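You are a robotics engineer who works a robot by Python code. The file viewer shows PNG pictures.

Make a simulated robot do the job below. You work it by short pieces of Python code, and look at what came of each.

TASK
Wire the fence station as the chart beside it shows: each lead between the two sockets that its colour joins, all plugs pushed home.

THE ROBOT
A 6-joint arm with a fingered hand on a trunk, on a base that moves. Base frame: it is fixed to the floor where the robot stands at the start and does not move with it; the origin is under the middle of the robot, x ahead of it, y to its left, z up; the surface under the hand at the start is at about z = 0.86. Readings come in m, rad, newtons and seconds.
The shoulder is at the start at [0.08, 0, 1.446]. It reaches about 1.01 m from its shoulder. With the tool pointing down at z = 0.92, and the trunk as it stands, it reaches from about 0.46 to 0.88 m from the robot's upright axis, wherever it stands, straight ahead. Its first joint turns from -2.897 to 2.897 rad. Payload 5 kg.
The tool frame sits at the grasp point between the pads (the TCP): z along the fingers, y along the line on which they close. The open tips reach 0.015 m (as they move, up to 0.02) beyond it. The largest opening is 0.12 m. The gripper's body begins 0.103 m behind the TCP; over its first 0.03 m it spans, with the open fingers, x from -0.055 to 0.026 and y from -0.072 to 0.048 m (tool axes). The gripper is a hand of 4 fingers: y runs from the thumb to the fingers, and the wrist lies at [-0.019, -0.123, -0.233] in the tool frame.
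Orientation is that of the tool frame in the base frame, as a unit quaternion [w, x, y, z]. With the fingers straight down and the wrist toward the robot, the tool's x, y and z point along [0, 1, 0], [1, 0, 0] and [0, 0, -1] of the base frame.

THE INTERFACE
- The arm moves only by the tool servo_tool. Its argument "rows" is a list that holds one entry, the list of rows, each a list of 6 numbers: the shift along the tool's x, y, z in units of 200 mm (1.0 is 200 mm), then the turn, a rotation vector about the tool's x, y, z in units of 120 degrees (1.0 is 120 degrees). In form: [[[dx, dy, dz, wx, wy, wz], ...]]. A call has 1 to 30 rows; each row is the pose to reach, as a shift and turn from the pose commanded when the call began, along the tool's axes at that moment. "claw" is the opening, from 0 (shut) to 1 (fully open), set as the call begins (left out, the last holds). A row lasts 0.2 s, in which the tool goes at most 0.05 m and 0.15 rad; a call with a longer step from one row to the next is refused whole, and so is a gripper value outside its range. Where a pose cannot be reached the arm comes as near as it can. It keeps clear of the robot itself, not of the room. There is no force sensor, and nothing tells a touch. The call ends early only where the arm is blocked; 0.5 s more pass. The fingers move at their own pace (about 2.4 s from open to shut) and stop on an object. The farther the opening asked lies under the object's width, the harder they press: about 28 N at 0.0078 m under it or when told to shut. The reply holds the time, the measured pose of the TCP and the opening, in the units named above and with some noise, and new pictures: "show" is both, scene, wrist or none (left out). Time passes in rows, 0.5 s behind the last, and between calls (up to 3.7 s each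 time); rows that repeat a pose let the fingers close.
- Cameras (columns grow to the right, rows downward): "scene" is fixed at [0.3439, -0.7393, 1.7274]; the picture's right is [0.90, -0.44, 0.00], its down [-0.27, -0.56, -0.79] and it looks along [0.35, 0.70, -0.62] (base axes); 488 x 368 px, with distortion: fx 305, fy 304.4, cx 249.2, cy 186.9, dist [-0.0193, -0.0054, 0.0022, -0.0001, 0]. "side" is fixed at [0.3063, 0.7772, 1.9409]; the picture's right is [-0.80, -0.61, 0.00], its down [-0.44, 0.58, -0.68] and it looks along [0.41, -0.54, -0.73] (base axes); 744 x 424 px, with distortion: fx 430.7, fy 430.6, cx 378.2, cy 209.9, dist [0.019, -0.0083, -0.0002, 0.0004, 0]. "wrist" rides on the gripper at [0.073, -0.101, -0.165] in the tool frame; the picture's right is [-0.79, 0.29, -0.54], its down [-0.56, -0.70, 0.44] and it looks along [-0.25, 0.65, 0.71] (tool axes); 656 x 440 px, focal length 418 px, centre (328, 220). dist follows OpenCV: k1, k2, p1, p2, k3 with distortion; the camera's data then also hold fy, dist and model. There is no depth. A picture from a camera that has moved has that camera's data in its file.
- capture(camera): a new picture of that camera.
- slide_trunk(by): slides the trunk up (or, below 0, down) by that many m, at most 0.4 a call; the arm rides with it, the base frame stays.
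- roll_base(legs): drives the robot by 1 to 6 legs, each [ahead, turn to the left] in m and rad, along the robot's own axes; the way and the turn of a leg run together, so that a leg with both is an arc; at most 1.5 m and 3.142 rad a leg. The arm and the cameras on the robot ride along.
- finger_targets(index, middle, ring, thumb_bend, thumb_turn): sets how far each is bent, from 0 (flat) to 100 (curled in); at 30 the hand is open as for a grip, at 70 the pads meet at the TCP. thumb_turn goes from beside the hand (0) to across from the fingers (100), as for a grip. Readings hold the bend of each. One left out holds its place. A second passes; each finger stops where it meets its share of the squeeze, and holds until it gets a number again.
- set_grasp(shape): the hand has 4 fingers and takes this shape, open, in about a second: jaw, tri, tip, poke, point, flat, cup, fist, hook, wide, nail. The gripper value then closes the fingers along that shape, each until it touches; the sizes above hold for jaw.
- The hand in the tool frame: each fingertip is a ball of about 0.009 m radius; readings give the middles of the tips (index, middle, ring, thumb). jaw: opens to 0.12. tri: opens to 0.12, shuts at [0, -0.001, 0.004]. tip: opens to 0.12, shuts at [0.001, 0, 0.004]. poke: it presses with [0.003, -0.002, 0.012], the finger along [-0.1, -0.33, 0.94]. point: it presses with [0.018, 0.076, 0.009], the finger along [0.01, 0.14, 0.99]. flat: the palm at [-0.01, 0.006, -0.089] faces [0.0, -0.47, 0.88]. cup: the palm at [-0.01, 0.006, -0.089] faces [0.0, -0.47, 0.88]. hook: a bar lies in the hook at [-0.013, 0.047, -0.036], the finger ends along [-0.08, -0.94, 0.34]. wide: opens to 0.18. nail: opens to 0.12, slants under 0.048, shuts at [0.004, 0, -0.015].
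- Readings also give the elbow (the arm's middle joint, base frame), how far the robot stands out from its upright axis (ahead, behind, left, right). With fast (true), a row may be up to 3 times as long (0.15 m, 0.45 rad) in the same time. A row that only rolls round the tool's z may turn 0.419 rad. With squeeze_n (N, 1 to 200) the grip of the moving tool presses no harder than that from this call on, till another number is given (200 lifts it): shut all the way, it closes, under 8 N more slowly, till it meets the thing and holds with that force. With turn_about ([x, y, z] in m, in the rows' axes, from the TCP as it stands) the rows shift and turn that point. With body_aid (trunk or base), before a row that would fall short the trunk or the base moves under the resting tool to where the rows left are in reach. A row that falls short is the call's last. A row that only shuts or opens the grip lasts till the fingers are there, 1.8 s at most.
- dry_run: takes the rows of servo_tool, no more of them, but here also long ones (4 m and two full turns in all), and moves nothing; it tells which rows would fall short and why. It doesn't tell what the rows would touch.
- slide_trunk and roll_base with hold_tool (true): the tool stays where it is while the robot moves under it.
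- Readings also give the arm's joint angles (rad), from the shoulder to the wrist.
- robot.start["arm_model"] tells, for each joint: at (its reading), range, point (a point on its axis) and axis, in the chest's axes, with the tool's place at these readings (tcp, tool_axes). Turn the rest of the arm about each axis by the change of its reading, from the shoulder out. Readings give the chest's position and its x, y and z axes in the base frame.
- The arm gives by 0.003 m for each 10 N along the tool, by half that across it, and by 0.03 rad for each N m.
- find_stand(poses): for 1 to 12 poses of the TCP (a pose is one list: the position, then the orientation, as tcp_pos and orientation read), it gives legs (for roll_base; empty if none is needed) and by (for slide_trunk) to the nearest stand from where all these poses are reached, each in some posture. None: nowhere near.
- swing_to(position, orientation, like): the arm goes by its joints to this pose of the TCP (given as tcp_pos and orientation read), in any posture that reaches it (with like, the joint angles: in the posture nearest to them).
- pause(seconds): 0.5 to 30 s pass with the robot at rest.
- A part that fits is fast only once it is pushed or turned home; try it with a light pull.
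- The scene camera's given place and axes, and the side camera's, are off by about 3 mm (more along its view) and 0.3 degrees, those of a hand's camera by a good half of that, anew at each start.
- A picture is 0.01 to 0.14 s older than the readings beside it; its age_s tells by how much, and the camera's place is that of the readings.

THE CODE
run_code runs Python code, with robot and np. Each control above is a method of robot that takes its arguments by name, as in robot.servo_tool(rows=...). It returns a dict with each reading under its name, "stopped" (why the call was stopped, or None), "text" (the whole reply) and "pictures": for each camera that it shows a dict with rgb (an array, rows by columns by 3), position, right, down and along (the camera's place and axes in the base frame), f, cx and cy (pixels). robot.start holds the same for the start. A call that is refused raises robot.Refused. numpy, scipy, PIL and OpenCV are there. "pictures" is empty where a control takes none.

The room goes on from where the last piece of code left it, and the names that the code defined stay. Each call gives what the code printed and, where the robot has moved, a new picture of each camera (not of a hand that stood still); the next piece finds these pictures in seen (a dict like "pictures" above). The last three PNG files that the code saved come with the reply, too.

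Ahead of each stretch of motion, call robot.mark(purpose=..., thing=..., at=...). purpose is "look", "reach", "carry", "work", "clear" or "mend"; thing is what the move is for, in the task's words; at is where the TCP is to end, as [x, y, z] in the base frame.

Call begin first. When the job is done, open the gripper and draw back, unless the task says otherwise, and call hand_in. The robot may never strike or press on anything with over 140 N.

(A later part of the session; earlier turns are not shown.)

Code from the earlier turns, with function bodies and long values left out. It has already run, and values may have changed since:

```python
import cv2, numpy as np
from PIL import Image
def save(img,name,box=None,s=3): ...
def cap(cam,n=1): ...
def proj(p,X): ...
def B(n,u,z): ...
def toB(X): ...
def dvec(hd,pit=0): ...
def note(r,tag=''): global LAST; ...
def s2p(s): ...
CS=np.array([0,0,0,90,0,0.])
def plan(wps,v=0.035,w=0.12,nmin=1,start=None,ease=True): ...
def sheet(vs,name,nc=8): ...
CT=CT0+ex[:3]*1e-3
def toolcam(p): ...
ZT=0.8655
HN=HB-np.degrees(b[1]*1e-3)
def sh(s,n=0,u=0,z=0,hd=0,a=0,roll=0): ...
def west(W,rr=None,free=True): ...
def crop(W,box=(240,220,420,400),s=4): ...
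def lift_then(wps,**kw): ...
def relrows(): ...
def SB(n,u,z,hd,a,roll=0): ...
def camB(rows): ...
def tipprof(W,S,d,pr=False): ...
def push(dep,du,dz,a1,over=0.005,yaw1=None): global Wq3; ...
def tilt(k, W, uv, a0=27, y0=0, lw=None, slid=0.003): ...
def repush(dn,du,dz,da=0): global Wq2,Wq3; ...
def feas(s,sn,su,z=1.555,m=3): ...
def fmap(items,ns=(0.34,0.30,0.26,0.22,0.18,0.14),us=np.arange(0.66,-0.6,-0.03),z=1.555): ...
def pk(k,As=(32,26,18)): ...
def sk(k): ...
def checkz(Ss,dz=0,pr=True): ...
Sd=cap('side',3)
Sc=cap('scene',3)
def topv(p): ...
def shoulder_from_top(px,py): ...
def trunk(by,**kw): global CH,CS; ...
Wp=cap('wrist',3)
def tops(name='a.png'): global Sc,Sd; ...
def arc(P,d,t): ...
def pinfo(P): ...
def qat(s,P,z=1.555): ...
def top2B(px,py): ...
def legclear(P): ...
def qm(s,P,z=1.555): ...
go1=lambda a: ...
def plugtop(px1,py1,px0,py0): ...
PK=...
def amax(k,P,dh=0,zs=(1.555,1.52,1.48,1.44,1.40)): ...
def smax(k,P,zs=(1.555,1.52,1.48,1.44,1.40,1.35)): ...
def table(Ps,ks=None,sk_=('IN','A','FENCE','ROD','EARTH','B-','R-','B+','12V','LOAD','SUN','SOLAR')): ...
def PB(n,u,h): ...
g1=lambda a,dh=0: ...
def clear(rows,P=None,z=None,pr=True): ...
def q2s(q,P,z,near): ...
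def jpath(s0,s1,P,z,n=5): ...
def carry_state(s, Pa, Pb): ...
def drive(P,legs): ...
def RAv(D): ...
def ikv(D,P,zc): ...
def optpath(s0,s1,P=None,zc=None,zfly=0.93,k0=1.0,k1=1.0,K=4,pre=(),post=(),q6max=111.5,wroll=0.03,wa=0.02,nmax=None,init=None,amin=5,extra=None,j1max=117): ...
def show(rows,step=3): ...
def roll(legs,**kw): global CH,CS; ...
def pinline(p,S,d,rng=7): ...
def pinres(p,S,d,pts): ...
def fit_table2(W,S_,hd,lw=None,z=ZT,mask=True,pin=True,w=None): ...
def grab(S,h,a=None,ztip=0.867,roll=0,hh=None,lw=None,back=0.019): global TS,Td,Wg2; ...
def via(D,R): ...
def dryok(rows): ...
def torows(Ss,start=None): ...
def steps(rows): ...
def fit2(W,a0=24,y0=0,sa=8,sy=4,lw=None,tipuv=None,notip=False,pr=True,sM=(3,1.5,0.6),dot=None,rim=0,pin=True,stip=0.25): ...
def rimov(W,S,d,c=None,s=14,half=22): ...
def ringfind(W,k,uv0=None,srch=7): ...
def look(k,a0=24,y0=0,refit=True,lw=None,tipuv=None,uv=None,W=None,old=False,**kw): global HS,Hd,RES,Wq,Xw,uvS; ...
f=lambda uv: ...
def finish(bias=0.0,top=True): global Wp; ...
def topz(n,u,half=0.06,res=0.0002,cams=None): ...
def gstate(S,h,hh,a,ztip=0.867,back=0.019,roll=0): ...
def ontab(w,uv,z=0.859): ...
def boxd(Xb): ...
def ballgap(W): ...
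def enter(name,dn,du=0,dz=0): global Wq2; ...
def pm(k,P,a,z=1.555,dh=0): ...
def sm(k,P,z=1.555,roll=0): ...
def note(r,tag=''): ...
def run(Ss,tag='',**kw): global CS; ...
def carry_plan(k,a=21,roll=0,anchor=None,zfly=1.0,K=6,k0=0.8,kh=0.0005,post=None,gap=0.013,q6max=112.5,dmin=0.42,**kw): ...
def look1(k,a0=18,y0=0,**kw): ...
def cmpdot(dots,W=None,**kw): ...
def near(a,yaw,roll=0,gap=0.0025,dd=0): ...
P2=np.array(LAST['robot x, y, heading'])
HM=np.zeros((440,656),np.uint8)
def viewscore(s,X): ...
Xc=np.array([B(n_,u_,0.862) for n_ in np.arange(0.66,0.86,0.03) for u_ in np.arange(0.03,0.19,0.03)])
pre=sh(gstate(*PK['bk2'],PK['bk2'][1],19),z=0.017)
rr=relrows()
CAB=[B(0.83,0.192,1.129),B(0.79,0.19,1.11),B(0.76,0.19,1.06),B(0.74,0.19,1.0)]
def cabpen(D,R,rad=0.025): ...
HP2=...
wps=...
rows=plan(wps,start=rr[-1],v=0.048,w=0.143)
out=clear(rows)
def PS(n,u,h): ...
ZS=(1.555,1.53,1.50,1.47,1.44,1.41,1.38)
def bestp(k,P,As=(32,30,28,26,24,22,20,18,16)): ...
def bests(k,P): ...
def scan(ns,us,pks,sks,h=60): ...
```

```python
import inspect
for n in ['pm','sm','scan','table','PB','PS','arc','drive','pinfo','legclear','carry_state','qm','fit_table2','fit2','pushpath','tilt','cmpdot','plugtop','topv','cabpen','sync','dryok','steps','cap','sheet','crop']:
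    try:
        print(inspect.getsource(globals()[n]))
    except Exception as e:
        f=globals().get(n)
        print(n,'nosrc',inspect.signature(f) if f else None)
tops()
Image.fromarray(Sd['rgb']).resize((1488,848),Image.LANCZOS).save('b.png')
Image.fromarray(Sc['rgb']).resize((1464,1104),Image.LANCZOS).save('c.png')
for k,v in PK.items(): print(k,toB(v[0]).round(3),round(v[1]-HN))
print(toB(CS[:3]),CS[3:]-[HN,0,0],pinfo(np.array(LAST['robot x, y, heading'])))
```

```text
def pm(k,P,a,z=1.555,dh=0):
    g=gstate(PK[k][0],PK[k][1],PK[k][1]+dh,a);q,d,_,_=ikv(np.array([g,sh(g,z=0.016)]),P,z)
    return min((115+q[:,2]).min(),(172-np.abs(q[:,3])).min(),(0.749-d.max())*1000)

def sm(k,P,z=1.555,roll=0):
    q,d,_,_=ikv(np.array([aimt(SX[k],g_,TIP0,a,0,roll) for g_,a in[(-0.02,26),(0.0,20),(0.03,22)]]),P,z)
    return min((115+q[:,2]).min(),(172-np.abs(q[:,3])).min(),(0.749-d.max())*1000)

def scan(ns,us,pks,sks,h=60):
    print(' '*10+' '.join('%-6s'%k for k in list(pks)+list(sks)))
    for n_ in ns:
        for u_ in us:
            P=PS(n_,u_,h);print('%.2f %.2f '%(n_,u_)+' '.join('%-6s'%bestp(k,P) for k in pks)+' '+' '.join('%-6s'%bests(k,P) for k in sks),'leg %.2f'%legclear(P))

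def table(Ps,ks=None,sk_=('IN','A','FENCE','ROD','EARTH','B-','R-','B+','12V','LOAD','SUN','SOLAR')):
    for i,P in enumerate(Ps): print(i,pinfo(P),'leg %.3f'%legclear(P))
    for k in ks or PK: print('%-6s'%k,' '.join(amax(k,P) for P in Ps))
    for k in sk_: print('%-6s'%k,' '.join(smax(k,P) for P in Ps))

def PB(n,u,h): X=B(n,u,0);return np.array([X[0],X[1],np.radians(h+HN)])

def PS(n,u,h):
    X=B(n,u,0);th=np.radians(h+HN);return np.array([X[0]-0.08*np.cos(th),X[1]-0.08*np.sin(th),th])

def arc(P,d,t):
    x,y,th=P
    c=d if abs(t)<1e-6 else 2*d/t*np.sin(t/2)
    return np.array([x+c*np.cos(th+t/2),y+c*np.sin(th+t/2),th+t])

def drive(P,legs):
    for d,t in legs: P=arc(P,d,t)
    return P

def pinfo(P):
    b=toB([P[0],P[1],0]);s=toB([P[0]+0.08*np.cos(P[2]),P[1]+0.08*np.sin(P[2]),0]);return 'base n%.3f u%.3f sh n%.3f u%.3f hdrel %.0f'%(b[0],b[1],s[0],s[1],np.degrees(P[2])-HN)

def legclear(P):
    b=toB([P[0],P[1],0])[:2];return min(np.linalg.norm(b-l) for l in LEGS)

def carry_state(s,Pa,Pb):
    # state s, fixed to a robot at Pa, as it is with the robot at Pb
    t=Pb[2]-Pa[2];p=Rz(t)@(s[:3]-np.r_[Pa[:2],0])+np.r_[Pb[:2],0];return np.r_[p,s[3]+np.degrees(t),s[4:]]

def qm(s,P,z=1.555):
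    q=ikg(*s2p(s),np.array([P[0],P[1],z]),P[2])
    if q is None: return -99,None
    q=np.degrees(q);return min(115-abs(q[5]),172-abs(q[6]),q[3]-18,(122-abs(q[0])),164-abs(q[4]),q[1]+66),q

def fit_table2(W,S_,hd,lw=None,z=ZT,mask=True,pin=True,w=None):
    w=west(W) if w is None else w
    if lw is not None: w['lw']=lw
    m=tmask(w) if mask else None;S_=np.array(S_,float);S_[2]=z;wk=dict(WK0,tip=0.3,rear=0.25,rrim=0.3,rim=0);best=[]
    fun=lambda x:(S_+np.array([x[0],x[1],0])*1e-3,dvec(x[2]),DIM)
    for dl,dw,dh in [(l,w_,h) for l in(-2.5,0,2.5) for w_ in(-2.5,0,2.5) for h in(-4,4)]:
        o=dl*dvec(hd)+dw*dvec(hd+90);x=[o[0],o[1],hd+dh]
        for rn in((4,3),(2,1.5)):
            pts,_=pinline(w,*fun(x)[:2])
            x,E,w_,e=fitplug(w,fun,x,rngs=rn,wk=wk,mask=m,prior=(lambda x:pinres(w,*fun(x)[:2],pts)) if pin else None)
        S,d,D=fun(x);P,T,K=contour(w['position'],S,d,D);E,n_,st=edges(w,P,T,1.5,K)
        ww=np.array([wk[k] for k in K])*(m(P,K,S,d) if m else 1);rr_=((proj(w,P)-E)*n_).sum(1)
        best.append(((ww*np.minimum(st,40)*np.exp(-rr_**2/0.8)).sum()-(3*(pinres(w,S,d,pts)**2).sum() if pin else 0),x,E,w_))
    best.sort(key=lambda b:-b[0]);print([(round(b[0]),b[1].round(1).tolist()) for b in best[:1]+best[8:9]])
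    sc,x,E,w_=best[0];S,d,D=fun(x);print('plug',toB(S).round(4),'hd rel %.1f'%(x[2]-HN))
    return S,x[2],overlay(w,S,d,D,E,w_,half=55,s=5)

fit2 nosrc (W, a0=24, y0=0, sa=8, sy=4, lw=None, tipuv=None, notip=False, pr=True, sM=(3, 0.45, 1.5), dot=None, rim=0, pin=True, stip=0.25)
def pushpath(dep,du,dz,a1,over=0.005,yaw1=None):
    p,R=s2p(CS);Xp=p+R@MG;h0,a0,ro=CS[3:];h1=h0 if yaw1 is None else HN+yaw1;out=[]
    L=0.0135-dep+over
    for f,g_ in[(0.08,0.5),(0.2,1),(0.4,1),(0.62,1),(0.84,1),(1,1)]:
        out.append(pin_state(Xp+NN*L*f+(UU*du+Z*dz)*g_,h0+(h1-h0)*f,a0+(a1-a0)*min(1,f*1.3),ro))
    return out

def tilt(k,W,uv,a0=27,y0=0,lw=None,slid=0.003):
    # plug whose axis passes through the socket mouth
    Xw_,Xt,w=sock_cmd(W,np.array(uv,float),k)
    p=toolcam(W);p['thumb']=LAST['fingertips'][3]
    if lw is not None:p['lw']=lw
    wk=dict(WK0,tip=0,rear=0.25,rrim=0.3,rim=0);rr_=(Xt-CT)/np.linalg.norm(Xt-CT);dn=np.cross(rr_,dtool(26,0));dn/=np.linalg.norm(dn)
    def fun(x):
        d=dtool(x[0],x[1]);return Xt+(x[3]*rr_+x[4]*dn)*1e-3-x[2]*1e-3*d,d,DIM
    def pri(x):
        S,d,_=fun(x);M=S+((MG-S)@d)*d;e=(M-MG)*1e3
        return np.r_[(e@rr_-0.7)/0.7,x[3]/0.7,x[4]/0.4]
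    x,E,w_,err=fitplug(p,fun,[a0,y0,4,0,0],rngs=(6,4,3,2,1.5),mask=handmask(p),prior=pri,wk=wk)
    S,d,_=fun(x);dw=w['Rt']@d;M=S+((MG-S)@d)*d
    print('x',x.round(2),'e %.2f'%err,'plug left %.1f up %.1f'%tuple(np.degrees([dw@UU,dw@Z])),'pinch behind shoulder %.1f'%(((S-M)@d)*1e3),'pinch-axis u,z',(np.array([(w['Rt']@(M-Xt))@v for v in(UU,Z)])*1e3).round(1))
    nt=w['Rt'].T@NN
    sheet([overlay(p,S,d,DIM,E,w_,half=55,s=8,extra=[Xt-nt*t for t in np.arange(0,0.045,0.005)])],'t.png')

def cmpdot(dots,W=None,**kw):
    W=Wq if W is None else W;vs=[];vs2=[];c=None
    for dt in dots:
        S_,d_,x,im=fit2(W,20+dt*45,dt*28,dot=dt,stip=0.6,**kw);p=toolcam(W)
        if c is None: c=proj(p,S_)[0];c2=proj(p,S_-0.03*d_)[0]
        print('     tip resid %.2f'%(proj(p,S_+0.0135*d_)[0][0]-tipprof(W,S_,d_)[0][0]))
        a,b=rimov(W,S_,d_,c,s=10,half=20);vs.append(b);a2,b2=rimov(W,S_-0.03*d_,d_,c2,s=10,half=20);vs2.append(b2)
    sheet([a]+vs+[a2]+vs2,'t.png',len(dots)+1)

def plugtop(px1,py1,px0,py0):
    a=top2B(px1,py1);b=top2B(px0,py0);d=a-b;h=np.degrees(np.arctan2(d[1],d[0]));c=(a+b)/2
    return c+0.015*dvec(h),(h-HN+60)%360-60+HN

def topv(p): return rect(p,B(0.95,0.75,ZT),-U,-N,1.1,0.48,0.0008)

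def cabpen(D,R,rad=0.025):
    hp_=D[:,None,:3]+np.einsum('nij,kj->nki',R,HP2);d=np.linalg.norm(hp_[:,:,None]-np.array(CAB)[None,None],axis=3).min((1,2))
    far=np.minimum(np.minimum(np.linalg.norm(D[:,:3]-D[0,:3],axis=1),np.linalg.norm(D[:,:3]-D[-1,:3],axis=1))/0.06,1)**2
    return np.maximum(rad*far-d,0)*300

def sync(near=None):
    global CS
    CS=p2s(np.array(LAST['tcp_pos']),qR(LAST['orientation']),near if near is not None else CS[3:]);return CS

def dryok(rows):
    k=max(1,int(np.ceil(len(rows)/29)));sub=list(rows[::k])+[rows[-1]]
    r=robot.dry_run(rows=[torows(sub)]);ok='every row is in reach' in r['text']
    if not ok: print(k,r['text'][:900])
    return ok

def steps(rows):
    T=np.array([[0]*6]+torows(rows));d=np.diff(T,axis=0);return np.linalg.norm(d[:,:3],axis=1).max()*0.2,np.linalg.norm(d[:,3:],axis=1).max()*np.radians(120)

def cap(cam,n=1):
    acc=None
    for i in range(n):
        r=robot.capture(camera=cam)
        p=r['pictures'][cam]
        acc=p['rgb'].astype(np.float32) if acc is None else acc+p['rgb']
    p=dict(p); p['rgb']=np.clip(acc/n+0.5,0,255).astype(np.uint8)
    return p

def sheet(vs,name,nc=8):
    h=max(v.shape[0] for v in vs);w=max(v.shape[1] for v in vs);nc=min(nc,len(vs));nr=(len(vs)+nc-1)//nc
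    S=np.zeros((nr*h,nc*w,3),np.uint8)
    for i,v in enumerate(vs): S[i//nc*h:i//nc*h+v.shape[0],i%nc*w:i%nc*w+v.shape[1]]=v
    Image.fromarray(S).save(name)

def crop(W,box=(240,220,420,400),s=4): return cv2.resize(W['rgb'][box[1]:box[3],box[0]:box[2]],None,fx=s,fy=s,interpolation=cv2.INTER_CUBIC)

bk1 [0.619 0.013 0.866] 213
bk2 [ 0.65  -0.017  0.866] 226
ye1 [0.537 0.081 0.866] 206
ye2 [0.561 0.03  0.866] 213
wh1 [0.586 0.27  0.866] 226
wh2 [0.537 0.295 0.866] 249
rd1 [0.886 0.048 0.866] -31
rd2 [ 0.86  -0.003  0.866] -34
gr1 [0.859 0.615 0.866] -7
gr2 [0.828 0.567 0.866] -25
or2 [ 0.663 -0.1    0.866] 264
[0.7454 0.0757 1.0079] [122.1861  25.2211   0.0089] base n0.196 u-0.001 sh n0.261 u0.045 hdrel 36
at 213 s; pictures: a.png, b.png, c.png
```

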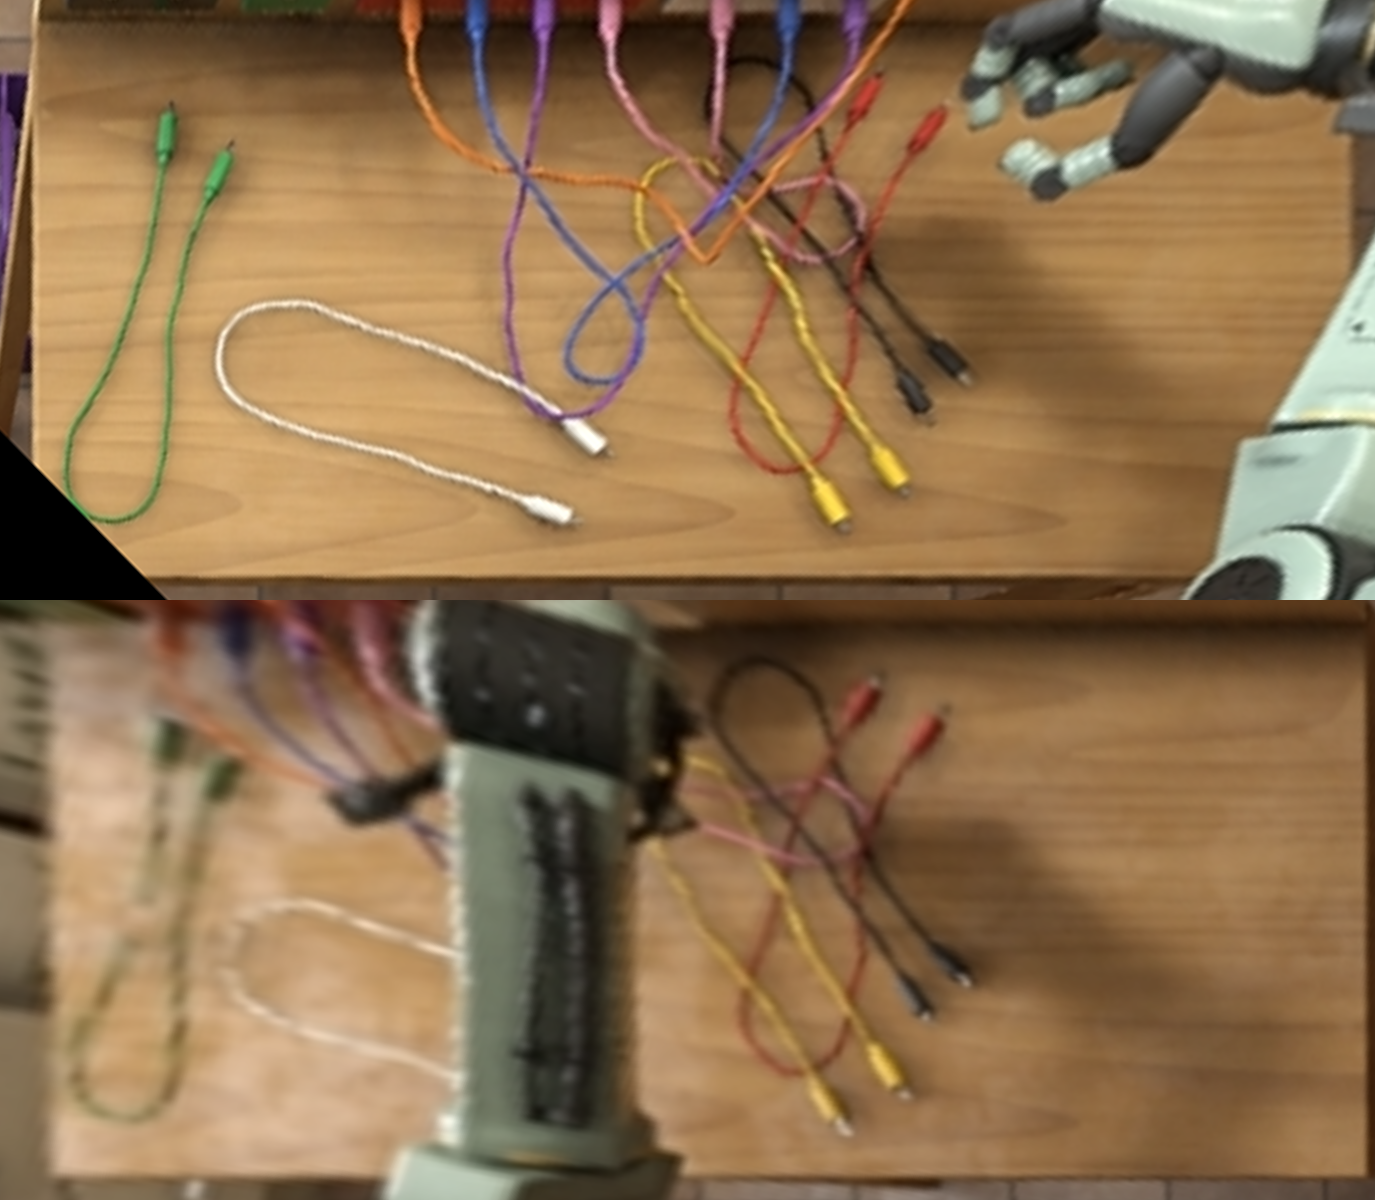

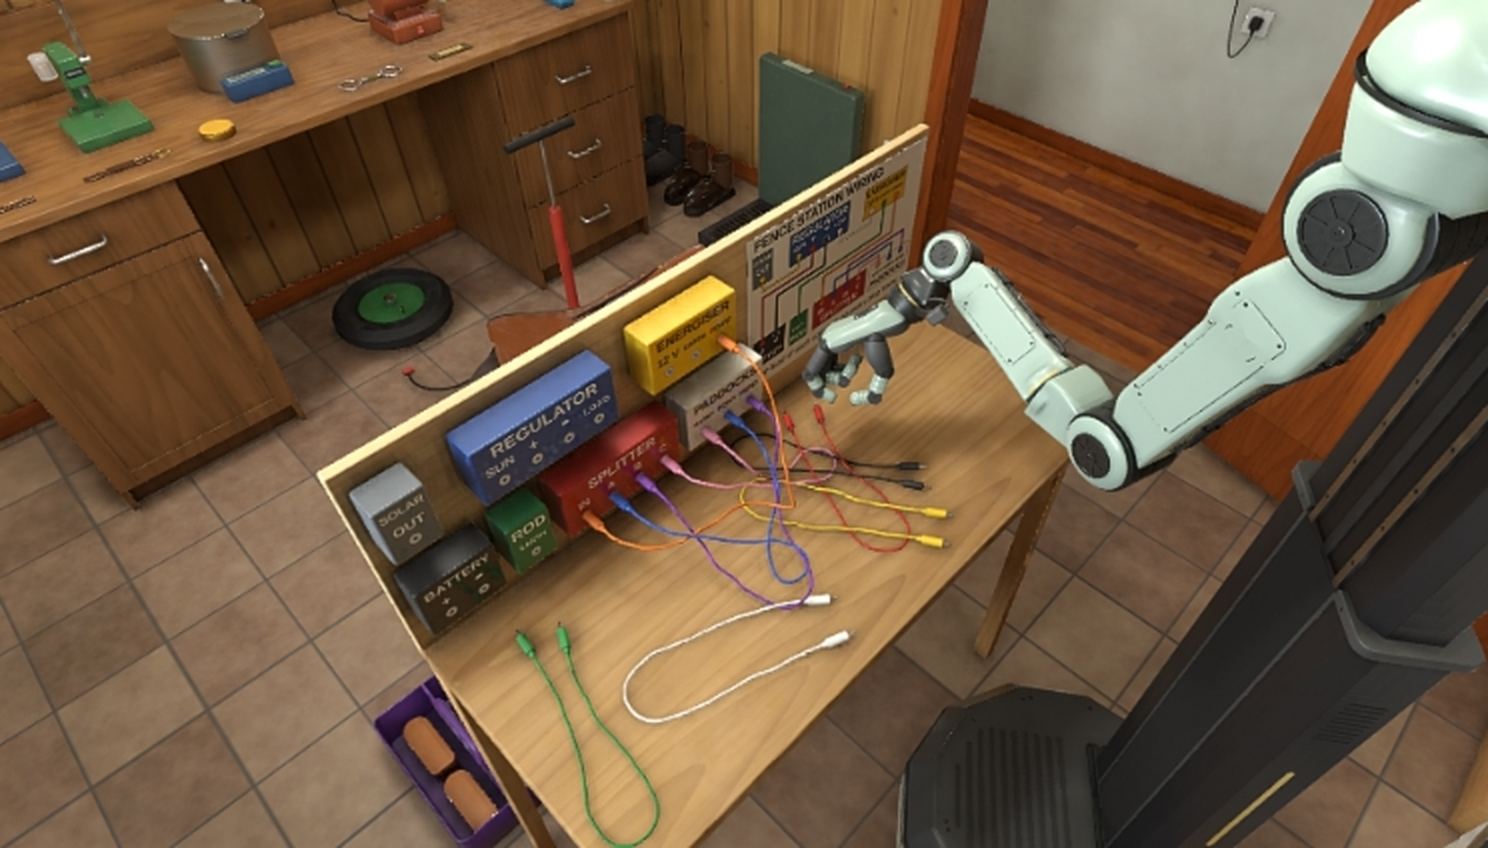

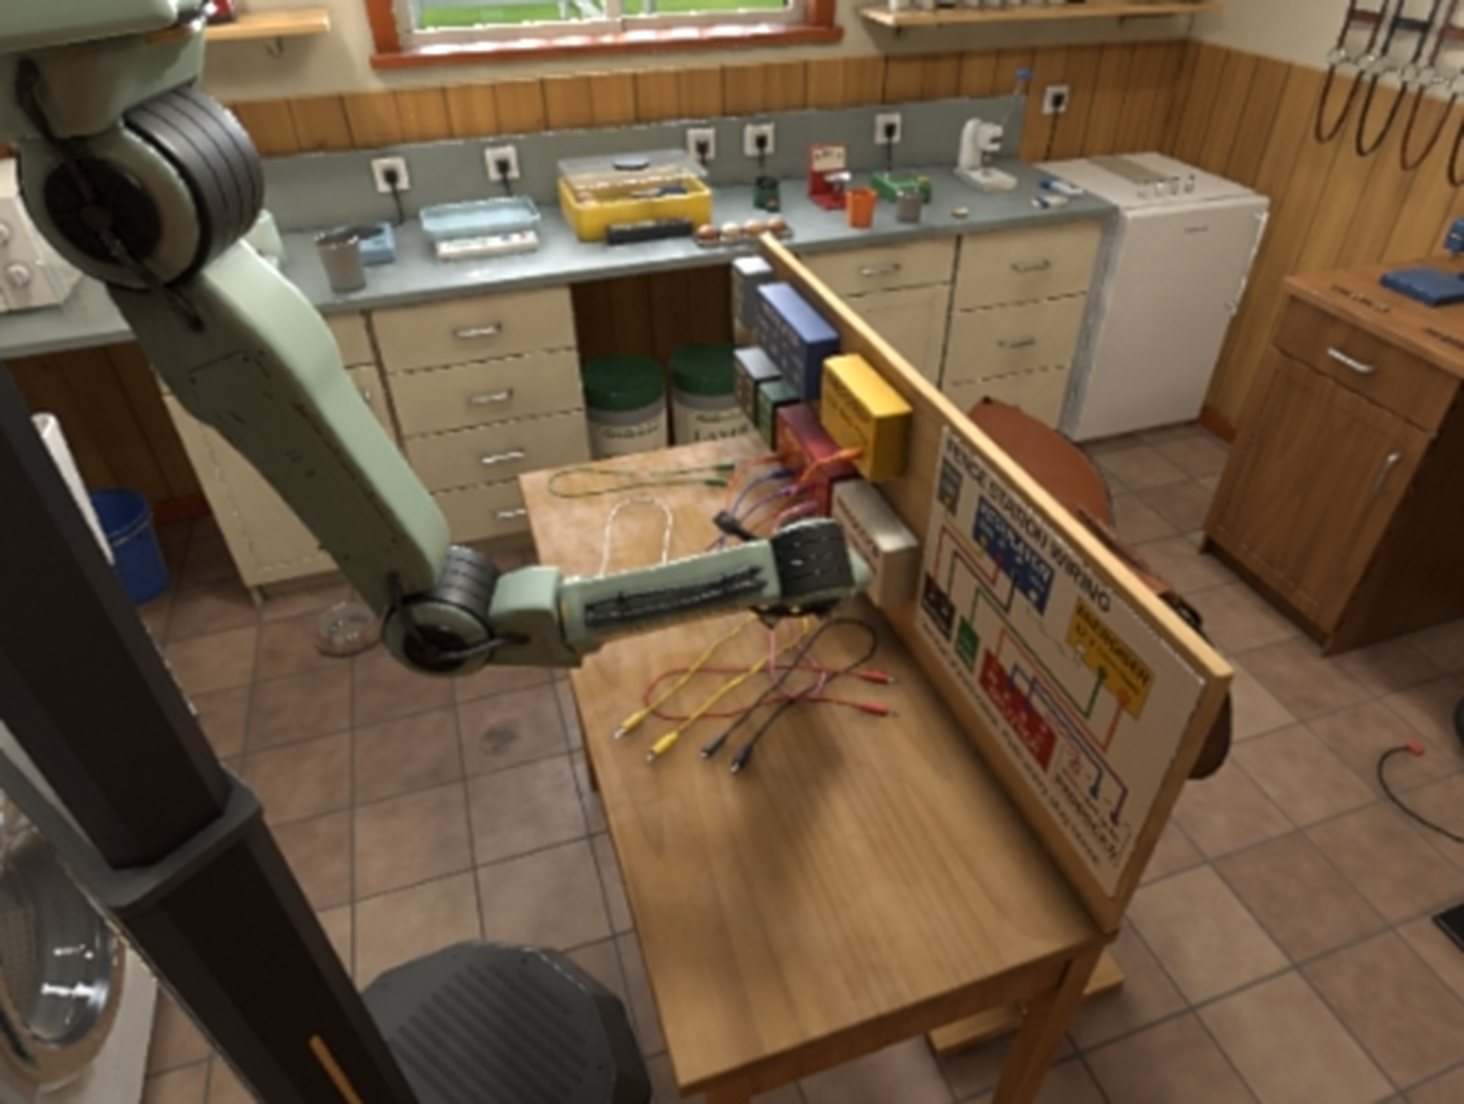

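```python
P=np.array(LAST['robot x, y, heading']);zc=LAST['chest position'][2];print(zc)
for a in (26,28,30):
    print(a,[round(pm('bk1',P,a,zc,dh),1) for dh in(-15,-10,-5,0,5)])
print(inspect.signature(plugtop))
S,h=plugtop(921,412,898,378);print(toB(S),h-HN)
S,h=plugtop(921,1008-600,900,978-600);print(toB(S),h-HN)
im=Image.open('a.png');sheet([np.array(im.crop((680,30,1000,450)).resize((800,1050),Image.LANCZOS)),np.array(im.crop((680,630,1000,1050)).resize((800,1050),Image.LANCZOS))],'b.png')
```

```text
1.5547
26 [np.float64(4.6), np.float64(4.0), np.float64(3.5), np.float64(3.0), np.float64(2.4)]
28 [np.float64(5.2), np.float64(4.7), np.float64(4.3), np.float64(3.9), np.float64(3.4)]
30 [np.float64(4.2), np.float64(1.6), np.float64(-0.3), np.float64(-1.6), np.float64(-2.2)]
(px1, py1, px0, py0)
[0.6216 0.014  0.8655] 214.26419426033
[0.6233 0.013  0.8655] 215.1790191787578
at 213 s; pictures: b.png
```

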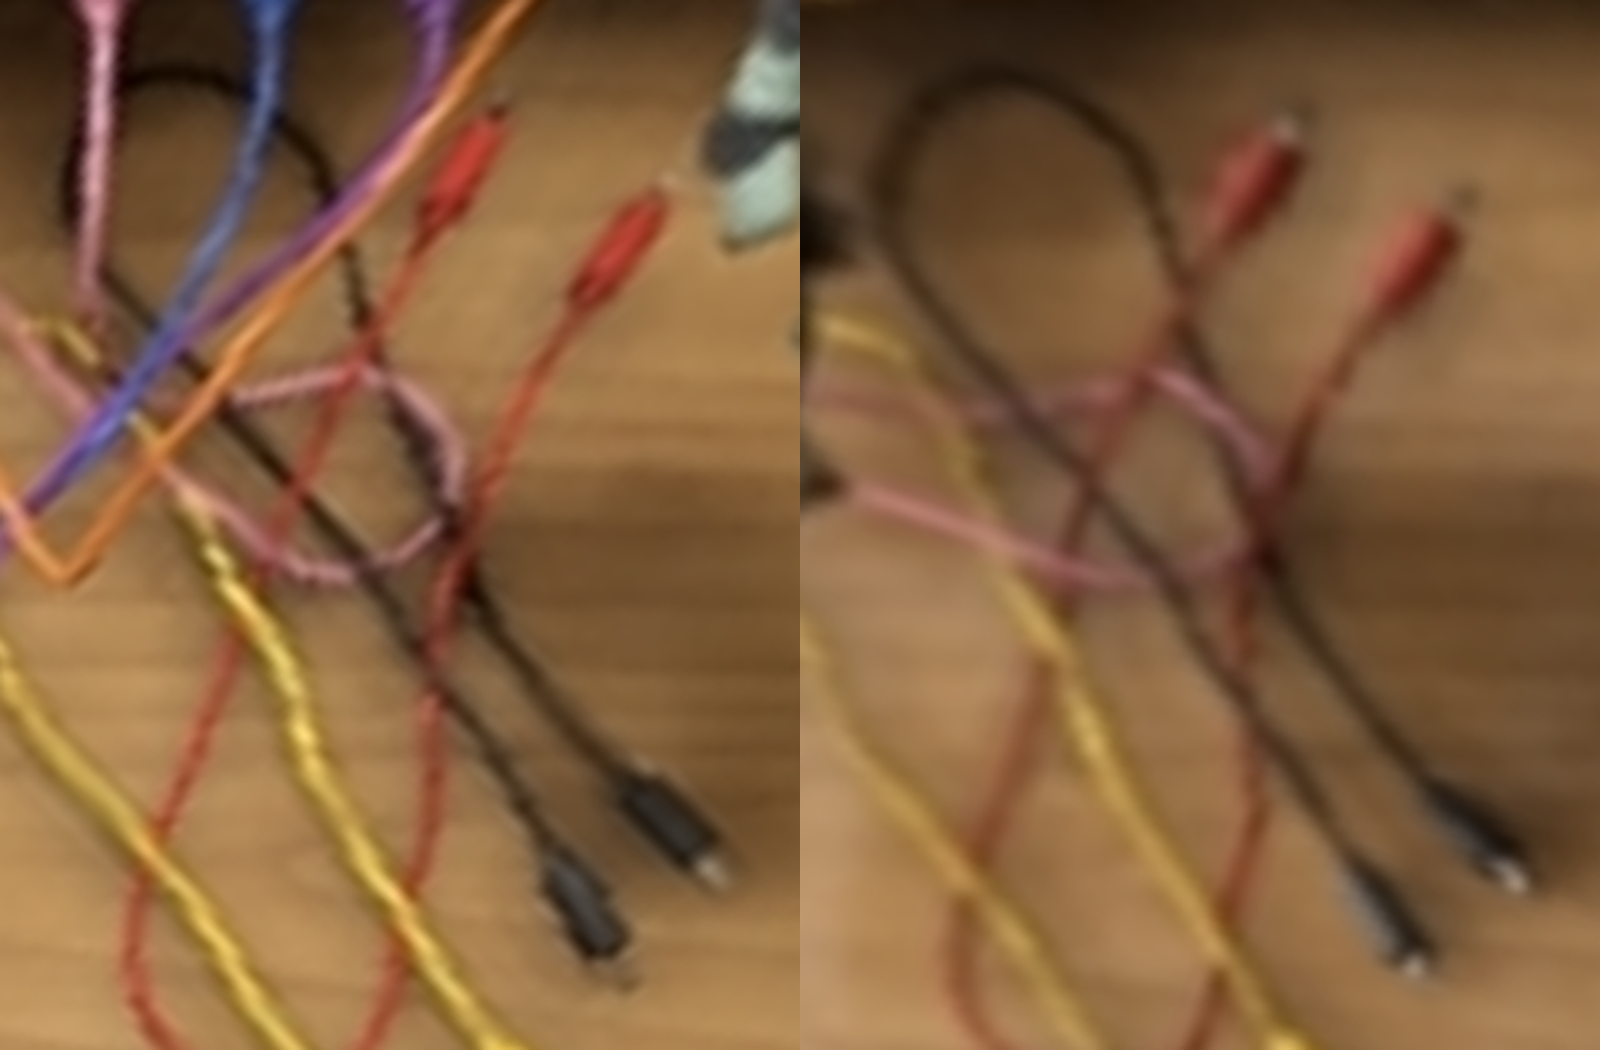

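```python
PK['bk1']=(B(0.6208,0.0135,ZT),HN+214)
hh=HN+210;g=gstate(*PK['bk1'],hh,28);s1=sh(g,z=0.017)
wps=optpath(CS,s1,zfly=0.93,k0=0.2,k1=0.8,K=4,post=[sh(s1,z=0.012)],q6max=112,extra=cabpen)
rows=plan(wps,v=0.04,w=0.14);out=clear(rows);show(rows,2);print(steps(rows),dryok(rows))
```

```text
rows 13 joint margin 2.6(row 11) hand 76 cam 240 wrist 125 | over table hand 44 cam 190 q [  42.   13.    0.   28.   16. -112. -117.] [ 54.  36.   0.  90.  45. -94. -38.]
    [0.737 0.072 1.   ] [127.  26.   0.]
    [0.708 0.06  0.97 ] [142.  27.  -0.]
    [0.679 0.047 0.941] [158.  28.  -0.]
    [0.653 0.035 0.915] [173.  31.  -1.]
    [0.64  0.026 0.889] [188.  34.  -2.]
    [0.634 0.023 0.881] [203.  31.  -1.]
    [0.632 0.024 0.869] [210.  28.   0.]
    [0.632 0.024 0.869] [210.  28.   0.]
(np.float64(0.02191471660836303), np.float64(0.13633662999668328)) True
at 213 s; pictures: scene, wrist, side
```

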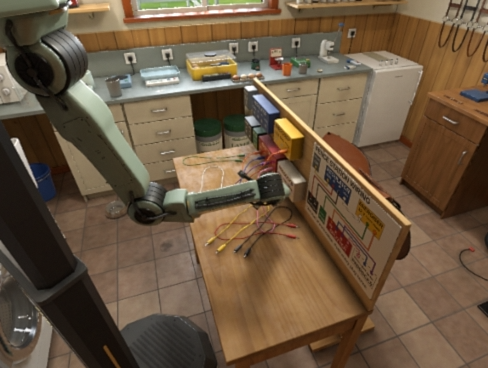

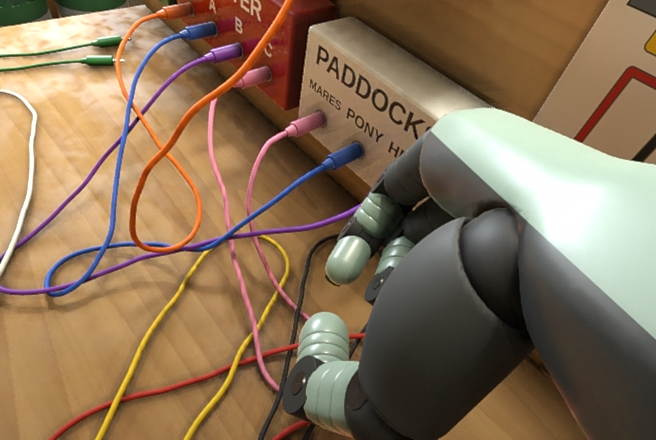

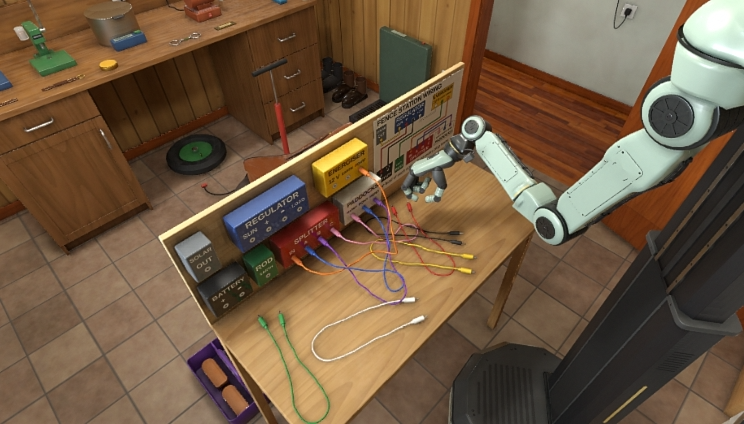

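```python
robot.mark(purpose='reach',thing='black lead, first plug',at=g[:3].tolist())
r=run(rows,'fly',claw=0.16)
cap('wrist');Wg=cap('wrist',3);S1,hd1,im=fit_table2(Wg,*PK['bk1'],lw=0.8);sheet([crop(Wg,s=3),im],'g.png')
```

```text
fly t 215.8 stop None tcpB [0.6325 0.0238 0.8679] open 0.0195 q [  42.   32.    0.   36.   16. -110. -117.] chest [ 0.196  -0.0011  1.5547]
   errB mm [ 0.2 -0.1 -1.2] deg [-0.08  0.19 -0.09] tips [[3.8, 19.0, -14.0], [3.6, -19.4, -17.1]]
[(636, [-2.4, -2.7, 203.7]), (622, [-2.3, -2.7, 203.5])]
plug [0.6188 0.0105 0.8655] hd rel 211.2
at 216 s; pictures: scene, wrist, side, g.png
```

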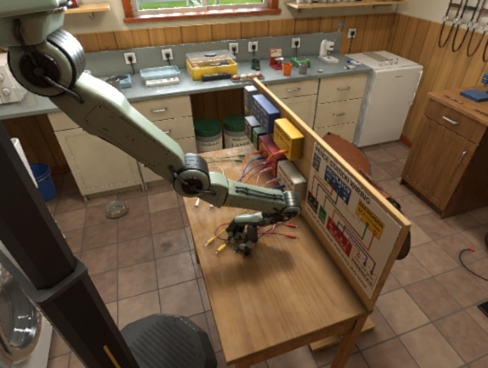

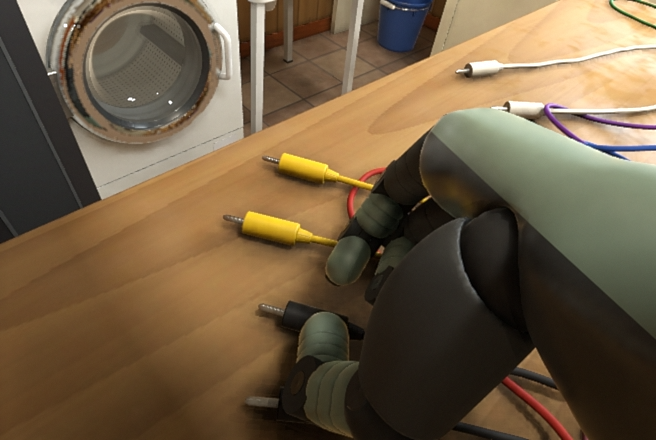

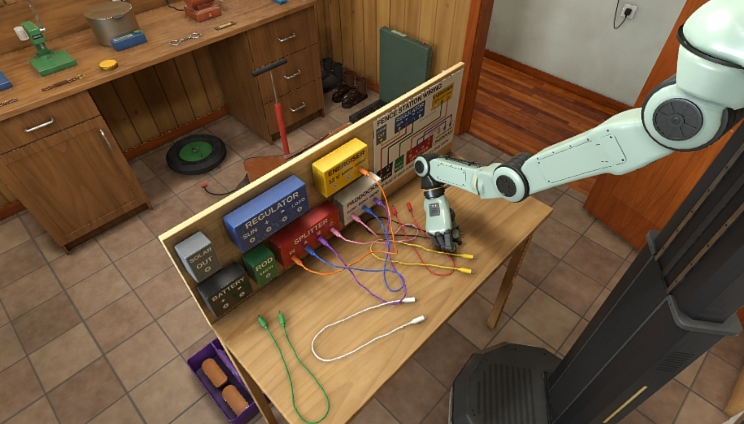

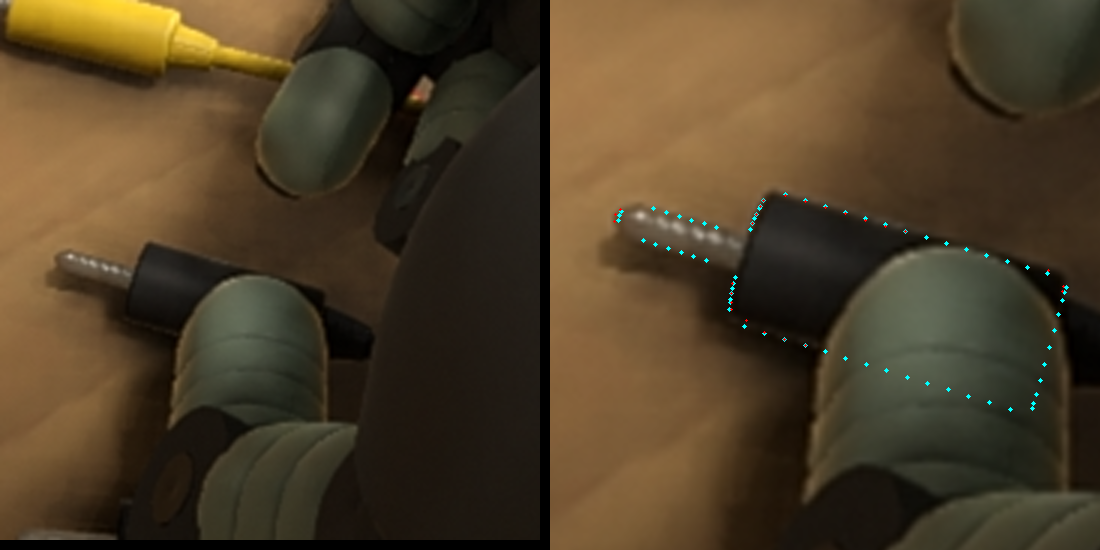

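```python
grab(S1,hd1,a=28,hh=HN+210,lw=0.8)
```

```text
rows 4 joint margin 5.2(row 0) hand 132 cam 241 wrist 130 | over table hand 27 cam 173 q [  42.   32.    0.   28.   15. -110. -119.] [  43.   35.    0.   36.   16. -105. -118.]
down t 217.0 stop None tcpB [0.6366 0.0227 0.8606] open 0.0175 q [  42.   34.    0.   31.   15. -107. -118.] chest [ 0.1933 -0.0005  1.5539]
   errB mm [5.5 2.5 8.5] deg [-1.39 -0.63  0.04] tips [[3.8, 19.0, -14.0], [6.3, -16.9, -18.5]]
close5 t 218.3 stop None tcpB [0.637  0.0228 0.8588] open 0.0064 q [  42.   34.    0.   31.   15. -106. -118.] chest [ 0.1936 -0.0009  1.5537]
   errB mm [5.9 2.5 6.7] deg [-1.27 -0.71 -0.09] tips [[4.3, 11.6, -14.5], [6.7, -14.6, -17.1]]
[74.0, 97.0, 98.0, 48.0, 100.0]
[(693, [0.6, 1.2, 202.9]), (681, [0.6, 1.2, 202.9])]
plug [0.6192 0.0117 0.8655] hd rel 210.4
S [21.1286  0.0526  4.0101] M [ 5.2293  0.2352 -4.4267] [27.9522 -0.5814] tcp z 0.859146939529337 PP z 0.874130160845902
at 218 s; pictures: scene, wrist, side, g.png
```

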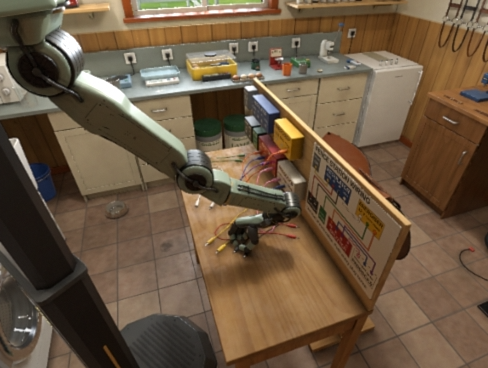

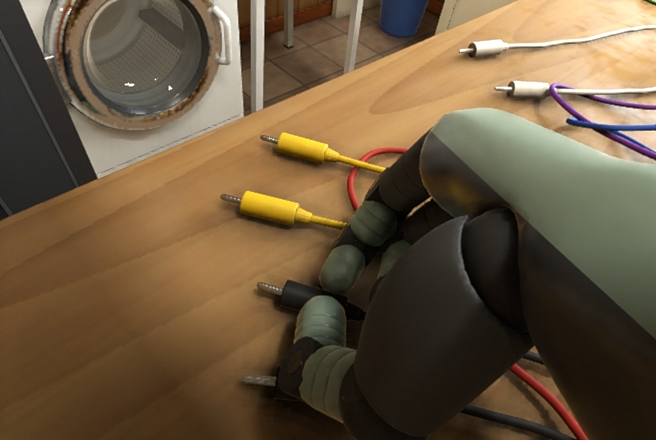

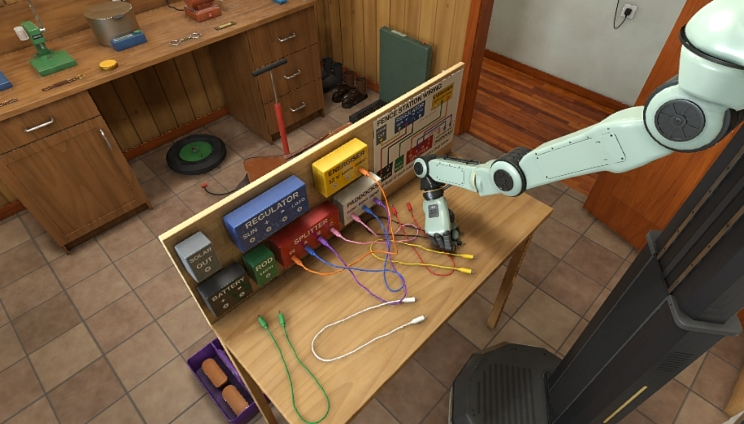

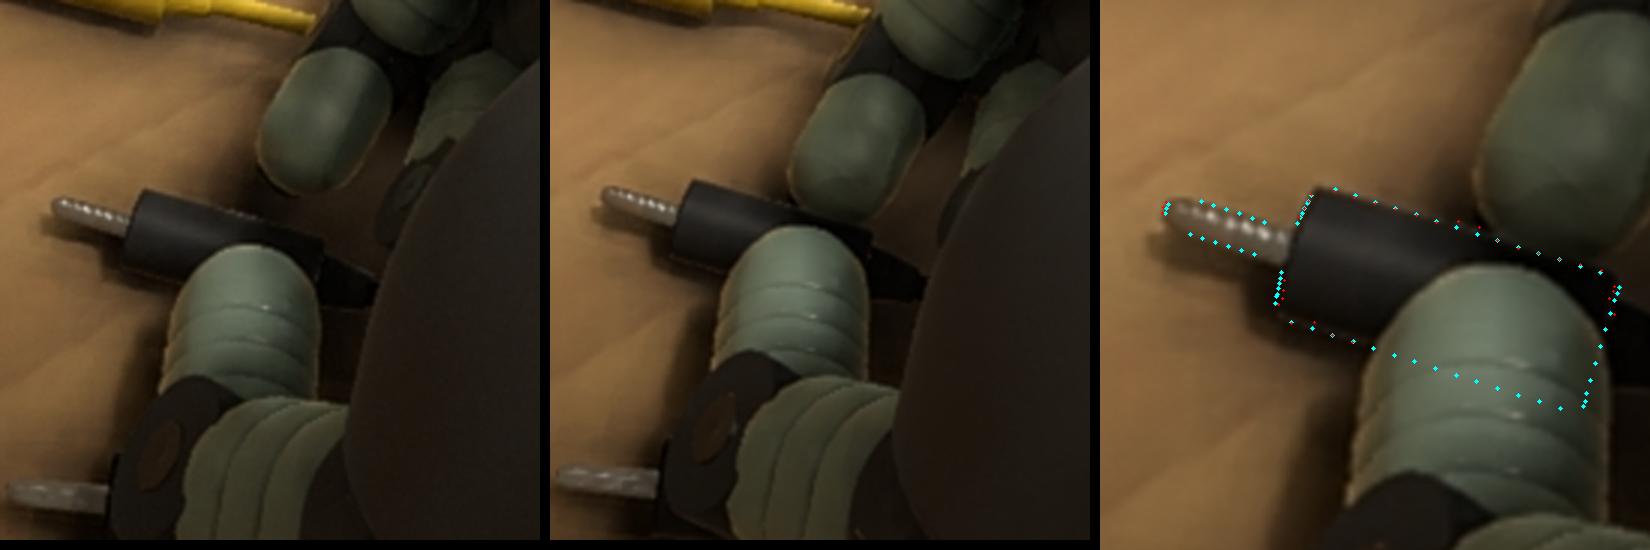

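```python
lft=toB(dvec(CS[3]+90));fw=toB(dvec(CS[3]))
def hs(s,f=0,l=0,z=0,**k):
    a_=toB(dvec(s[3]))*f+toB(dvec(s[3]+90))*l;return sh(s,n=a_[0],u=a_[1],z=z,**k)
rows=np.array([hs(CS,z=0.005),hs(CS,z=0.0085,l=-0.002),hs(CS,z=0.009,l=-0.009,f=0.001),hs(CS,z=0.0085,l=-0.018,f=0.003),hs(CS,z=0.008,l=-0.023,f=0.004)])
out=clear(rows)
robot.mark(purpose='mend',thing='black lead, first plug',at=rows[-1][:3].tolist())
r=run(rows,'slide')
cap('wrist');Wg=cap('wrist',3);S0=S1+dvec(CS[3])*0.010-dvec(CS[3]+90)*0.023
S1,hd1,im=fit_table2(Wg,S0,hd1,lw=0.8);sheet([crop(Wg,(220,220,420,440),s=3),im],'g.png')
```

```text
rows 5 joint margin 3.8(row 4) hand 134 cam 241 wrist 131 | over table hand 32 cam 178 q [  41.   28.    0.   30.   15. -111. -119.] [  43.   34.    0.   41.   17. -107. -116.]
slide t 219.7 stop None tcpB [0.6164 0.041  0.8597] open 0.0046 q [  41.   28.    0.   41.   17. -111. -115.] chest [ 0.1947 -0.0007  1.5544]
   errB mm [ 0.1  2.7 -0.4] deg [-0.12  0.3  -0.09] tips [[4.3, 11.6, -14.5], [3.4, -14.8, -15.7]]
[(614, [0.5, 4.1, 203.9]), (154, [-0.4, 2.2, 194.7])]
plug [0.5986 0.0295 0.8655] hd rel 211.5
at 220 s; pictures: scene, wrist, side, g.png
```

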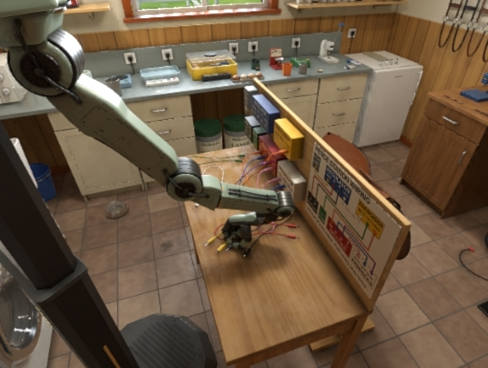

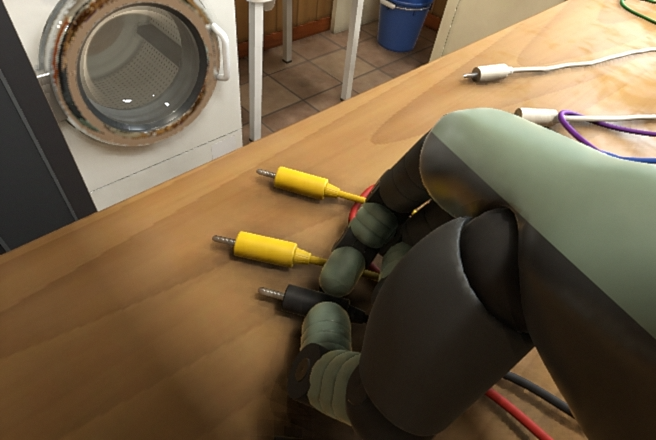

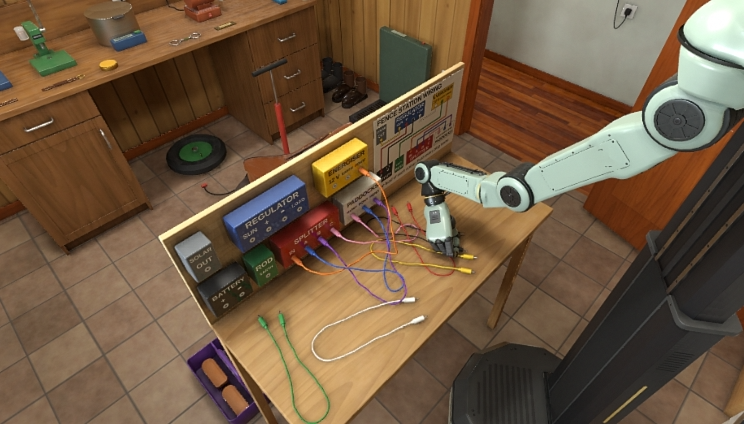

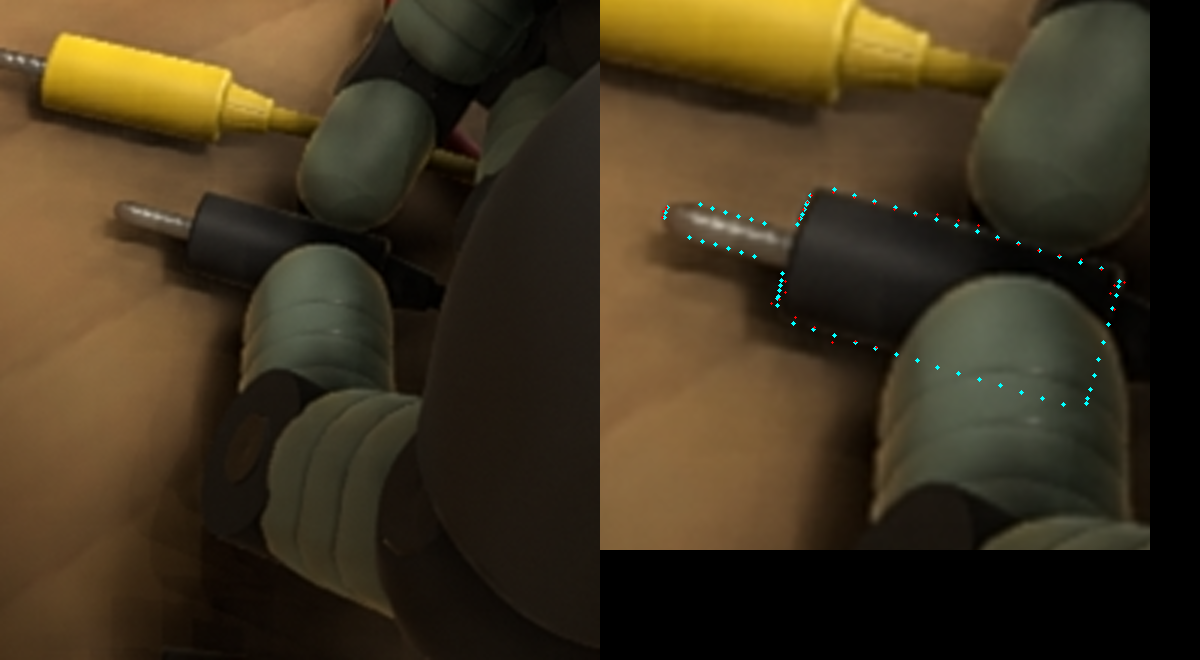

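```python
w=west(Wg);print(w.keys())
c=S1-0.019*dvec(hd1);f_=dvec(HN+210);l_=dvec(HN+300)
def onz(w,uv,z):
    d=np.array(w['along'])+np.array(w['right'])*(uv[0]-w['cx'])/w['f']+np.array(w['down'])*(uv[1]-w['cy'])/w['f'];p=np.array(w['position']);return p+d*(z-p[2])/d[2]
for uv,z in [((234+0,243),ZT),((220+225/3,220+105/3),ZT),((220+272/3,220+116/3),0.865),((220+315/3,220+125/3),0.8635),((220+440/3,220+159/3),0.8615),((220+470/3,220+166/3),0.8615),((280,438),0.872)]:
    X=onz(w,uv,z)-c;print(np.round(uv),'f %.1f l %.1f'%(X@f_*1e3,X@l_*1e3))
for t in LAST['fingertips']:
    X=w['tcp']+w['Rt']@np.array(t);print('tip f %.1f l %.1f z %.4f'%((X-c)@f_*1e3,(X-c)@l_*1e3,X[2]))
tops()
```

```text
dict_keys(['position', 'right', 'down', 'along', 'f', 'cx', 'cy', 'age_s', 'rgb', 'raw', 'Rt', 'tcp'])
[234 243] f 54.7 l -20.1
[295. 255.] f 22.7 l -24.2
[311. 259.] f 14.5 l -25.3
[325. 262.] f 7.1 l -27.2
[367. 273.] f -15.1 l -29.6
[377. 275.] f -20.4 l -30.0
[280 438] f -1.5 l 60.3
tip f -3.6 l -12.2 z 0.8751
tip f -41.3 l 3.6 z 0.9107
tip f -64.5 l 6.8 z 0.9100
tip f -4.9 l 14.2 z 0.8756
at 220 s; pictures: a.png
```

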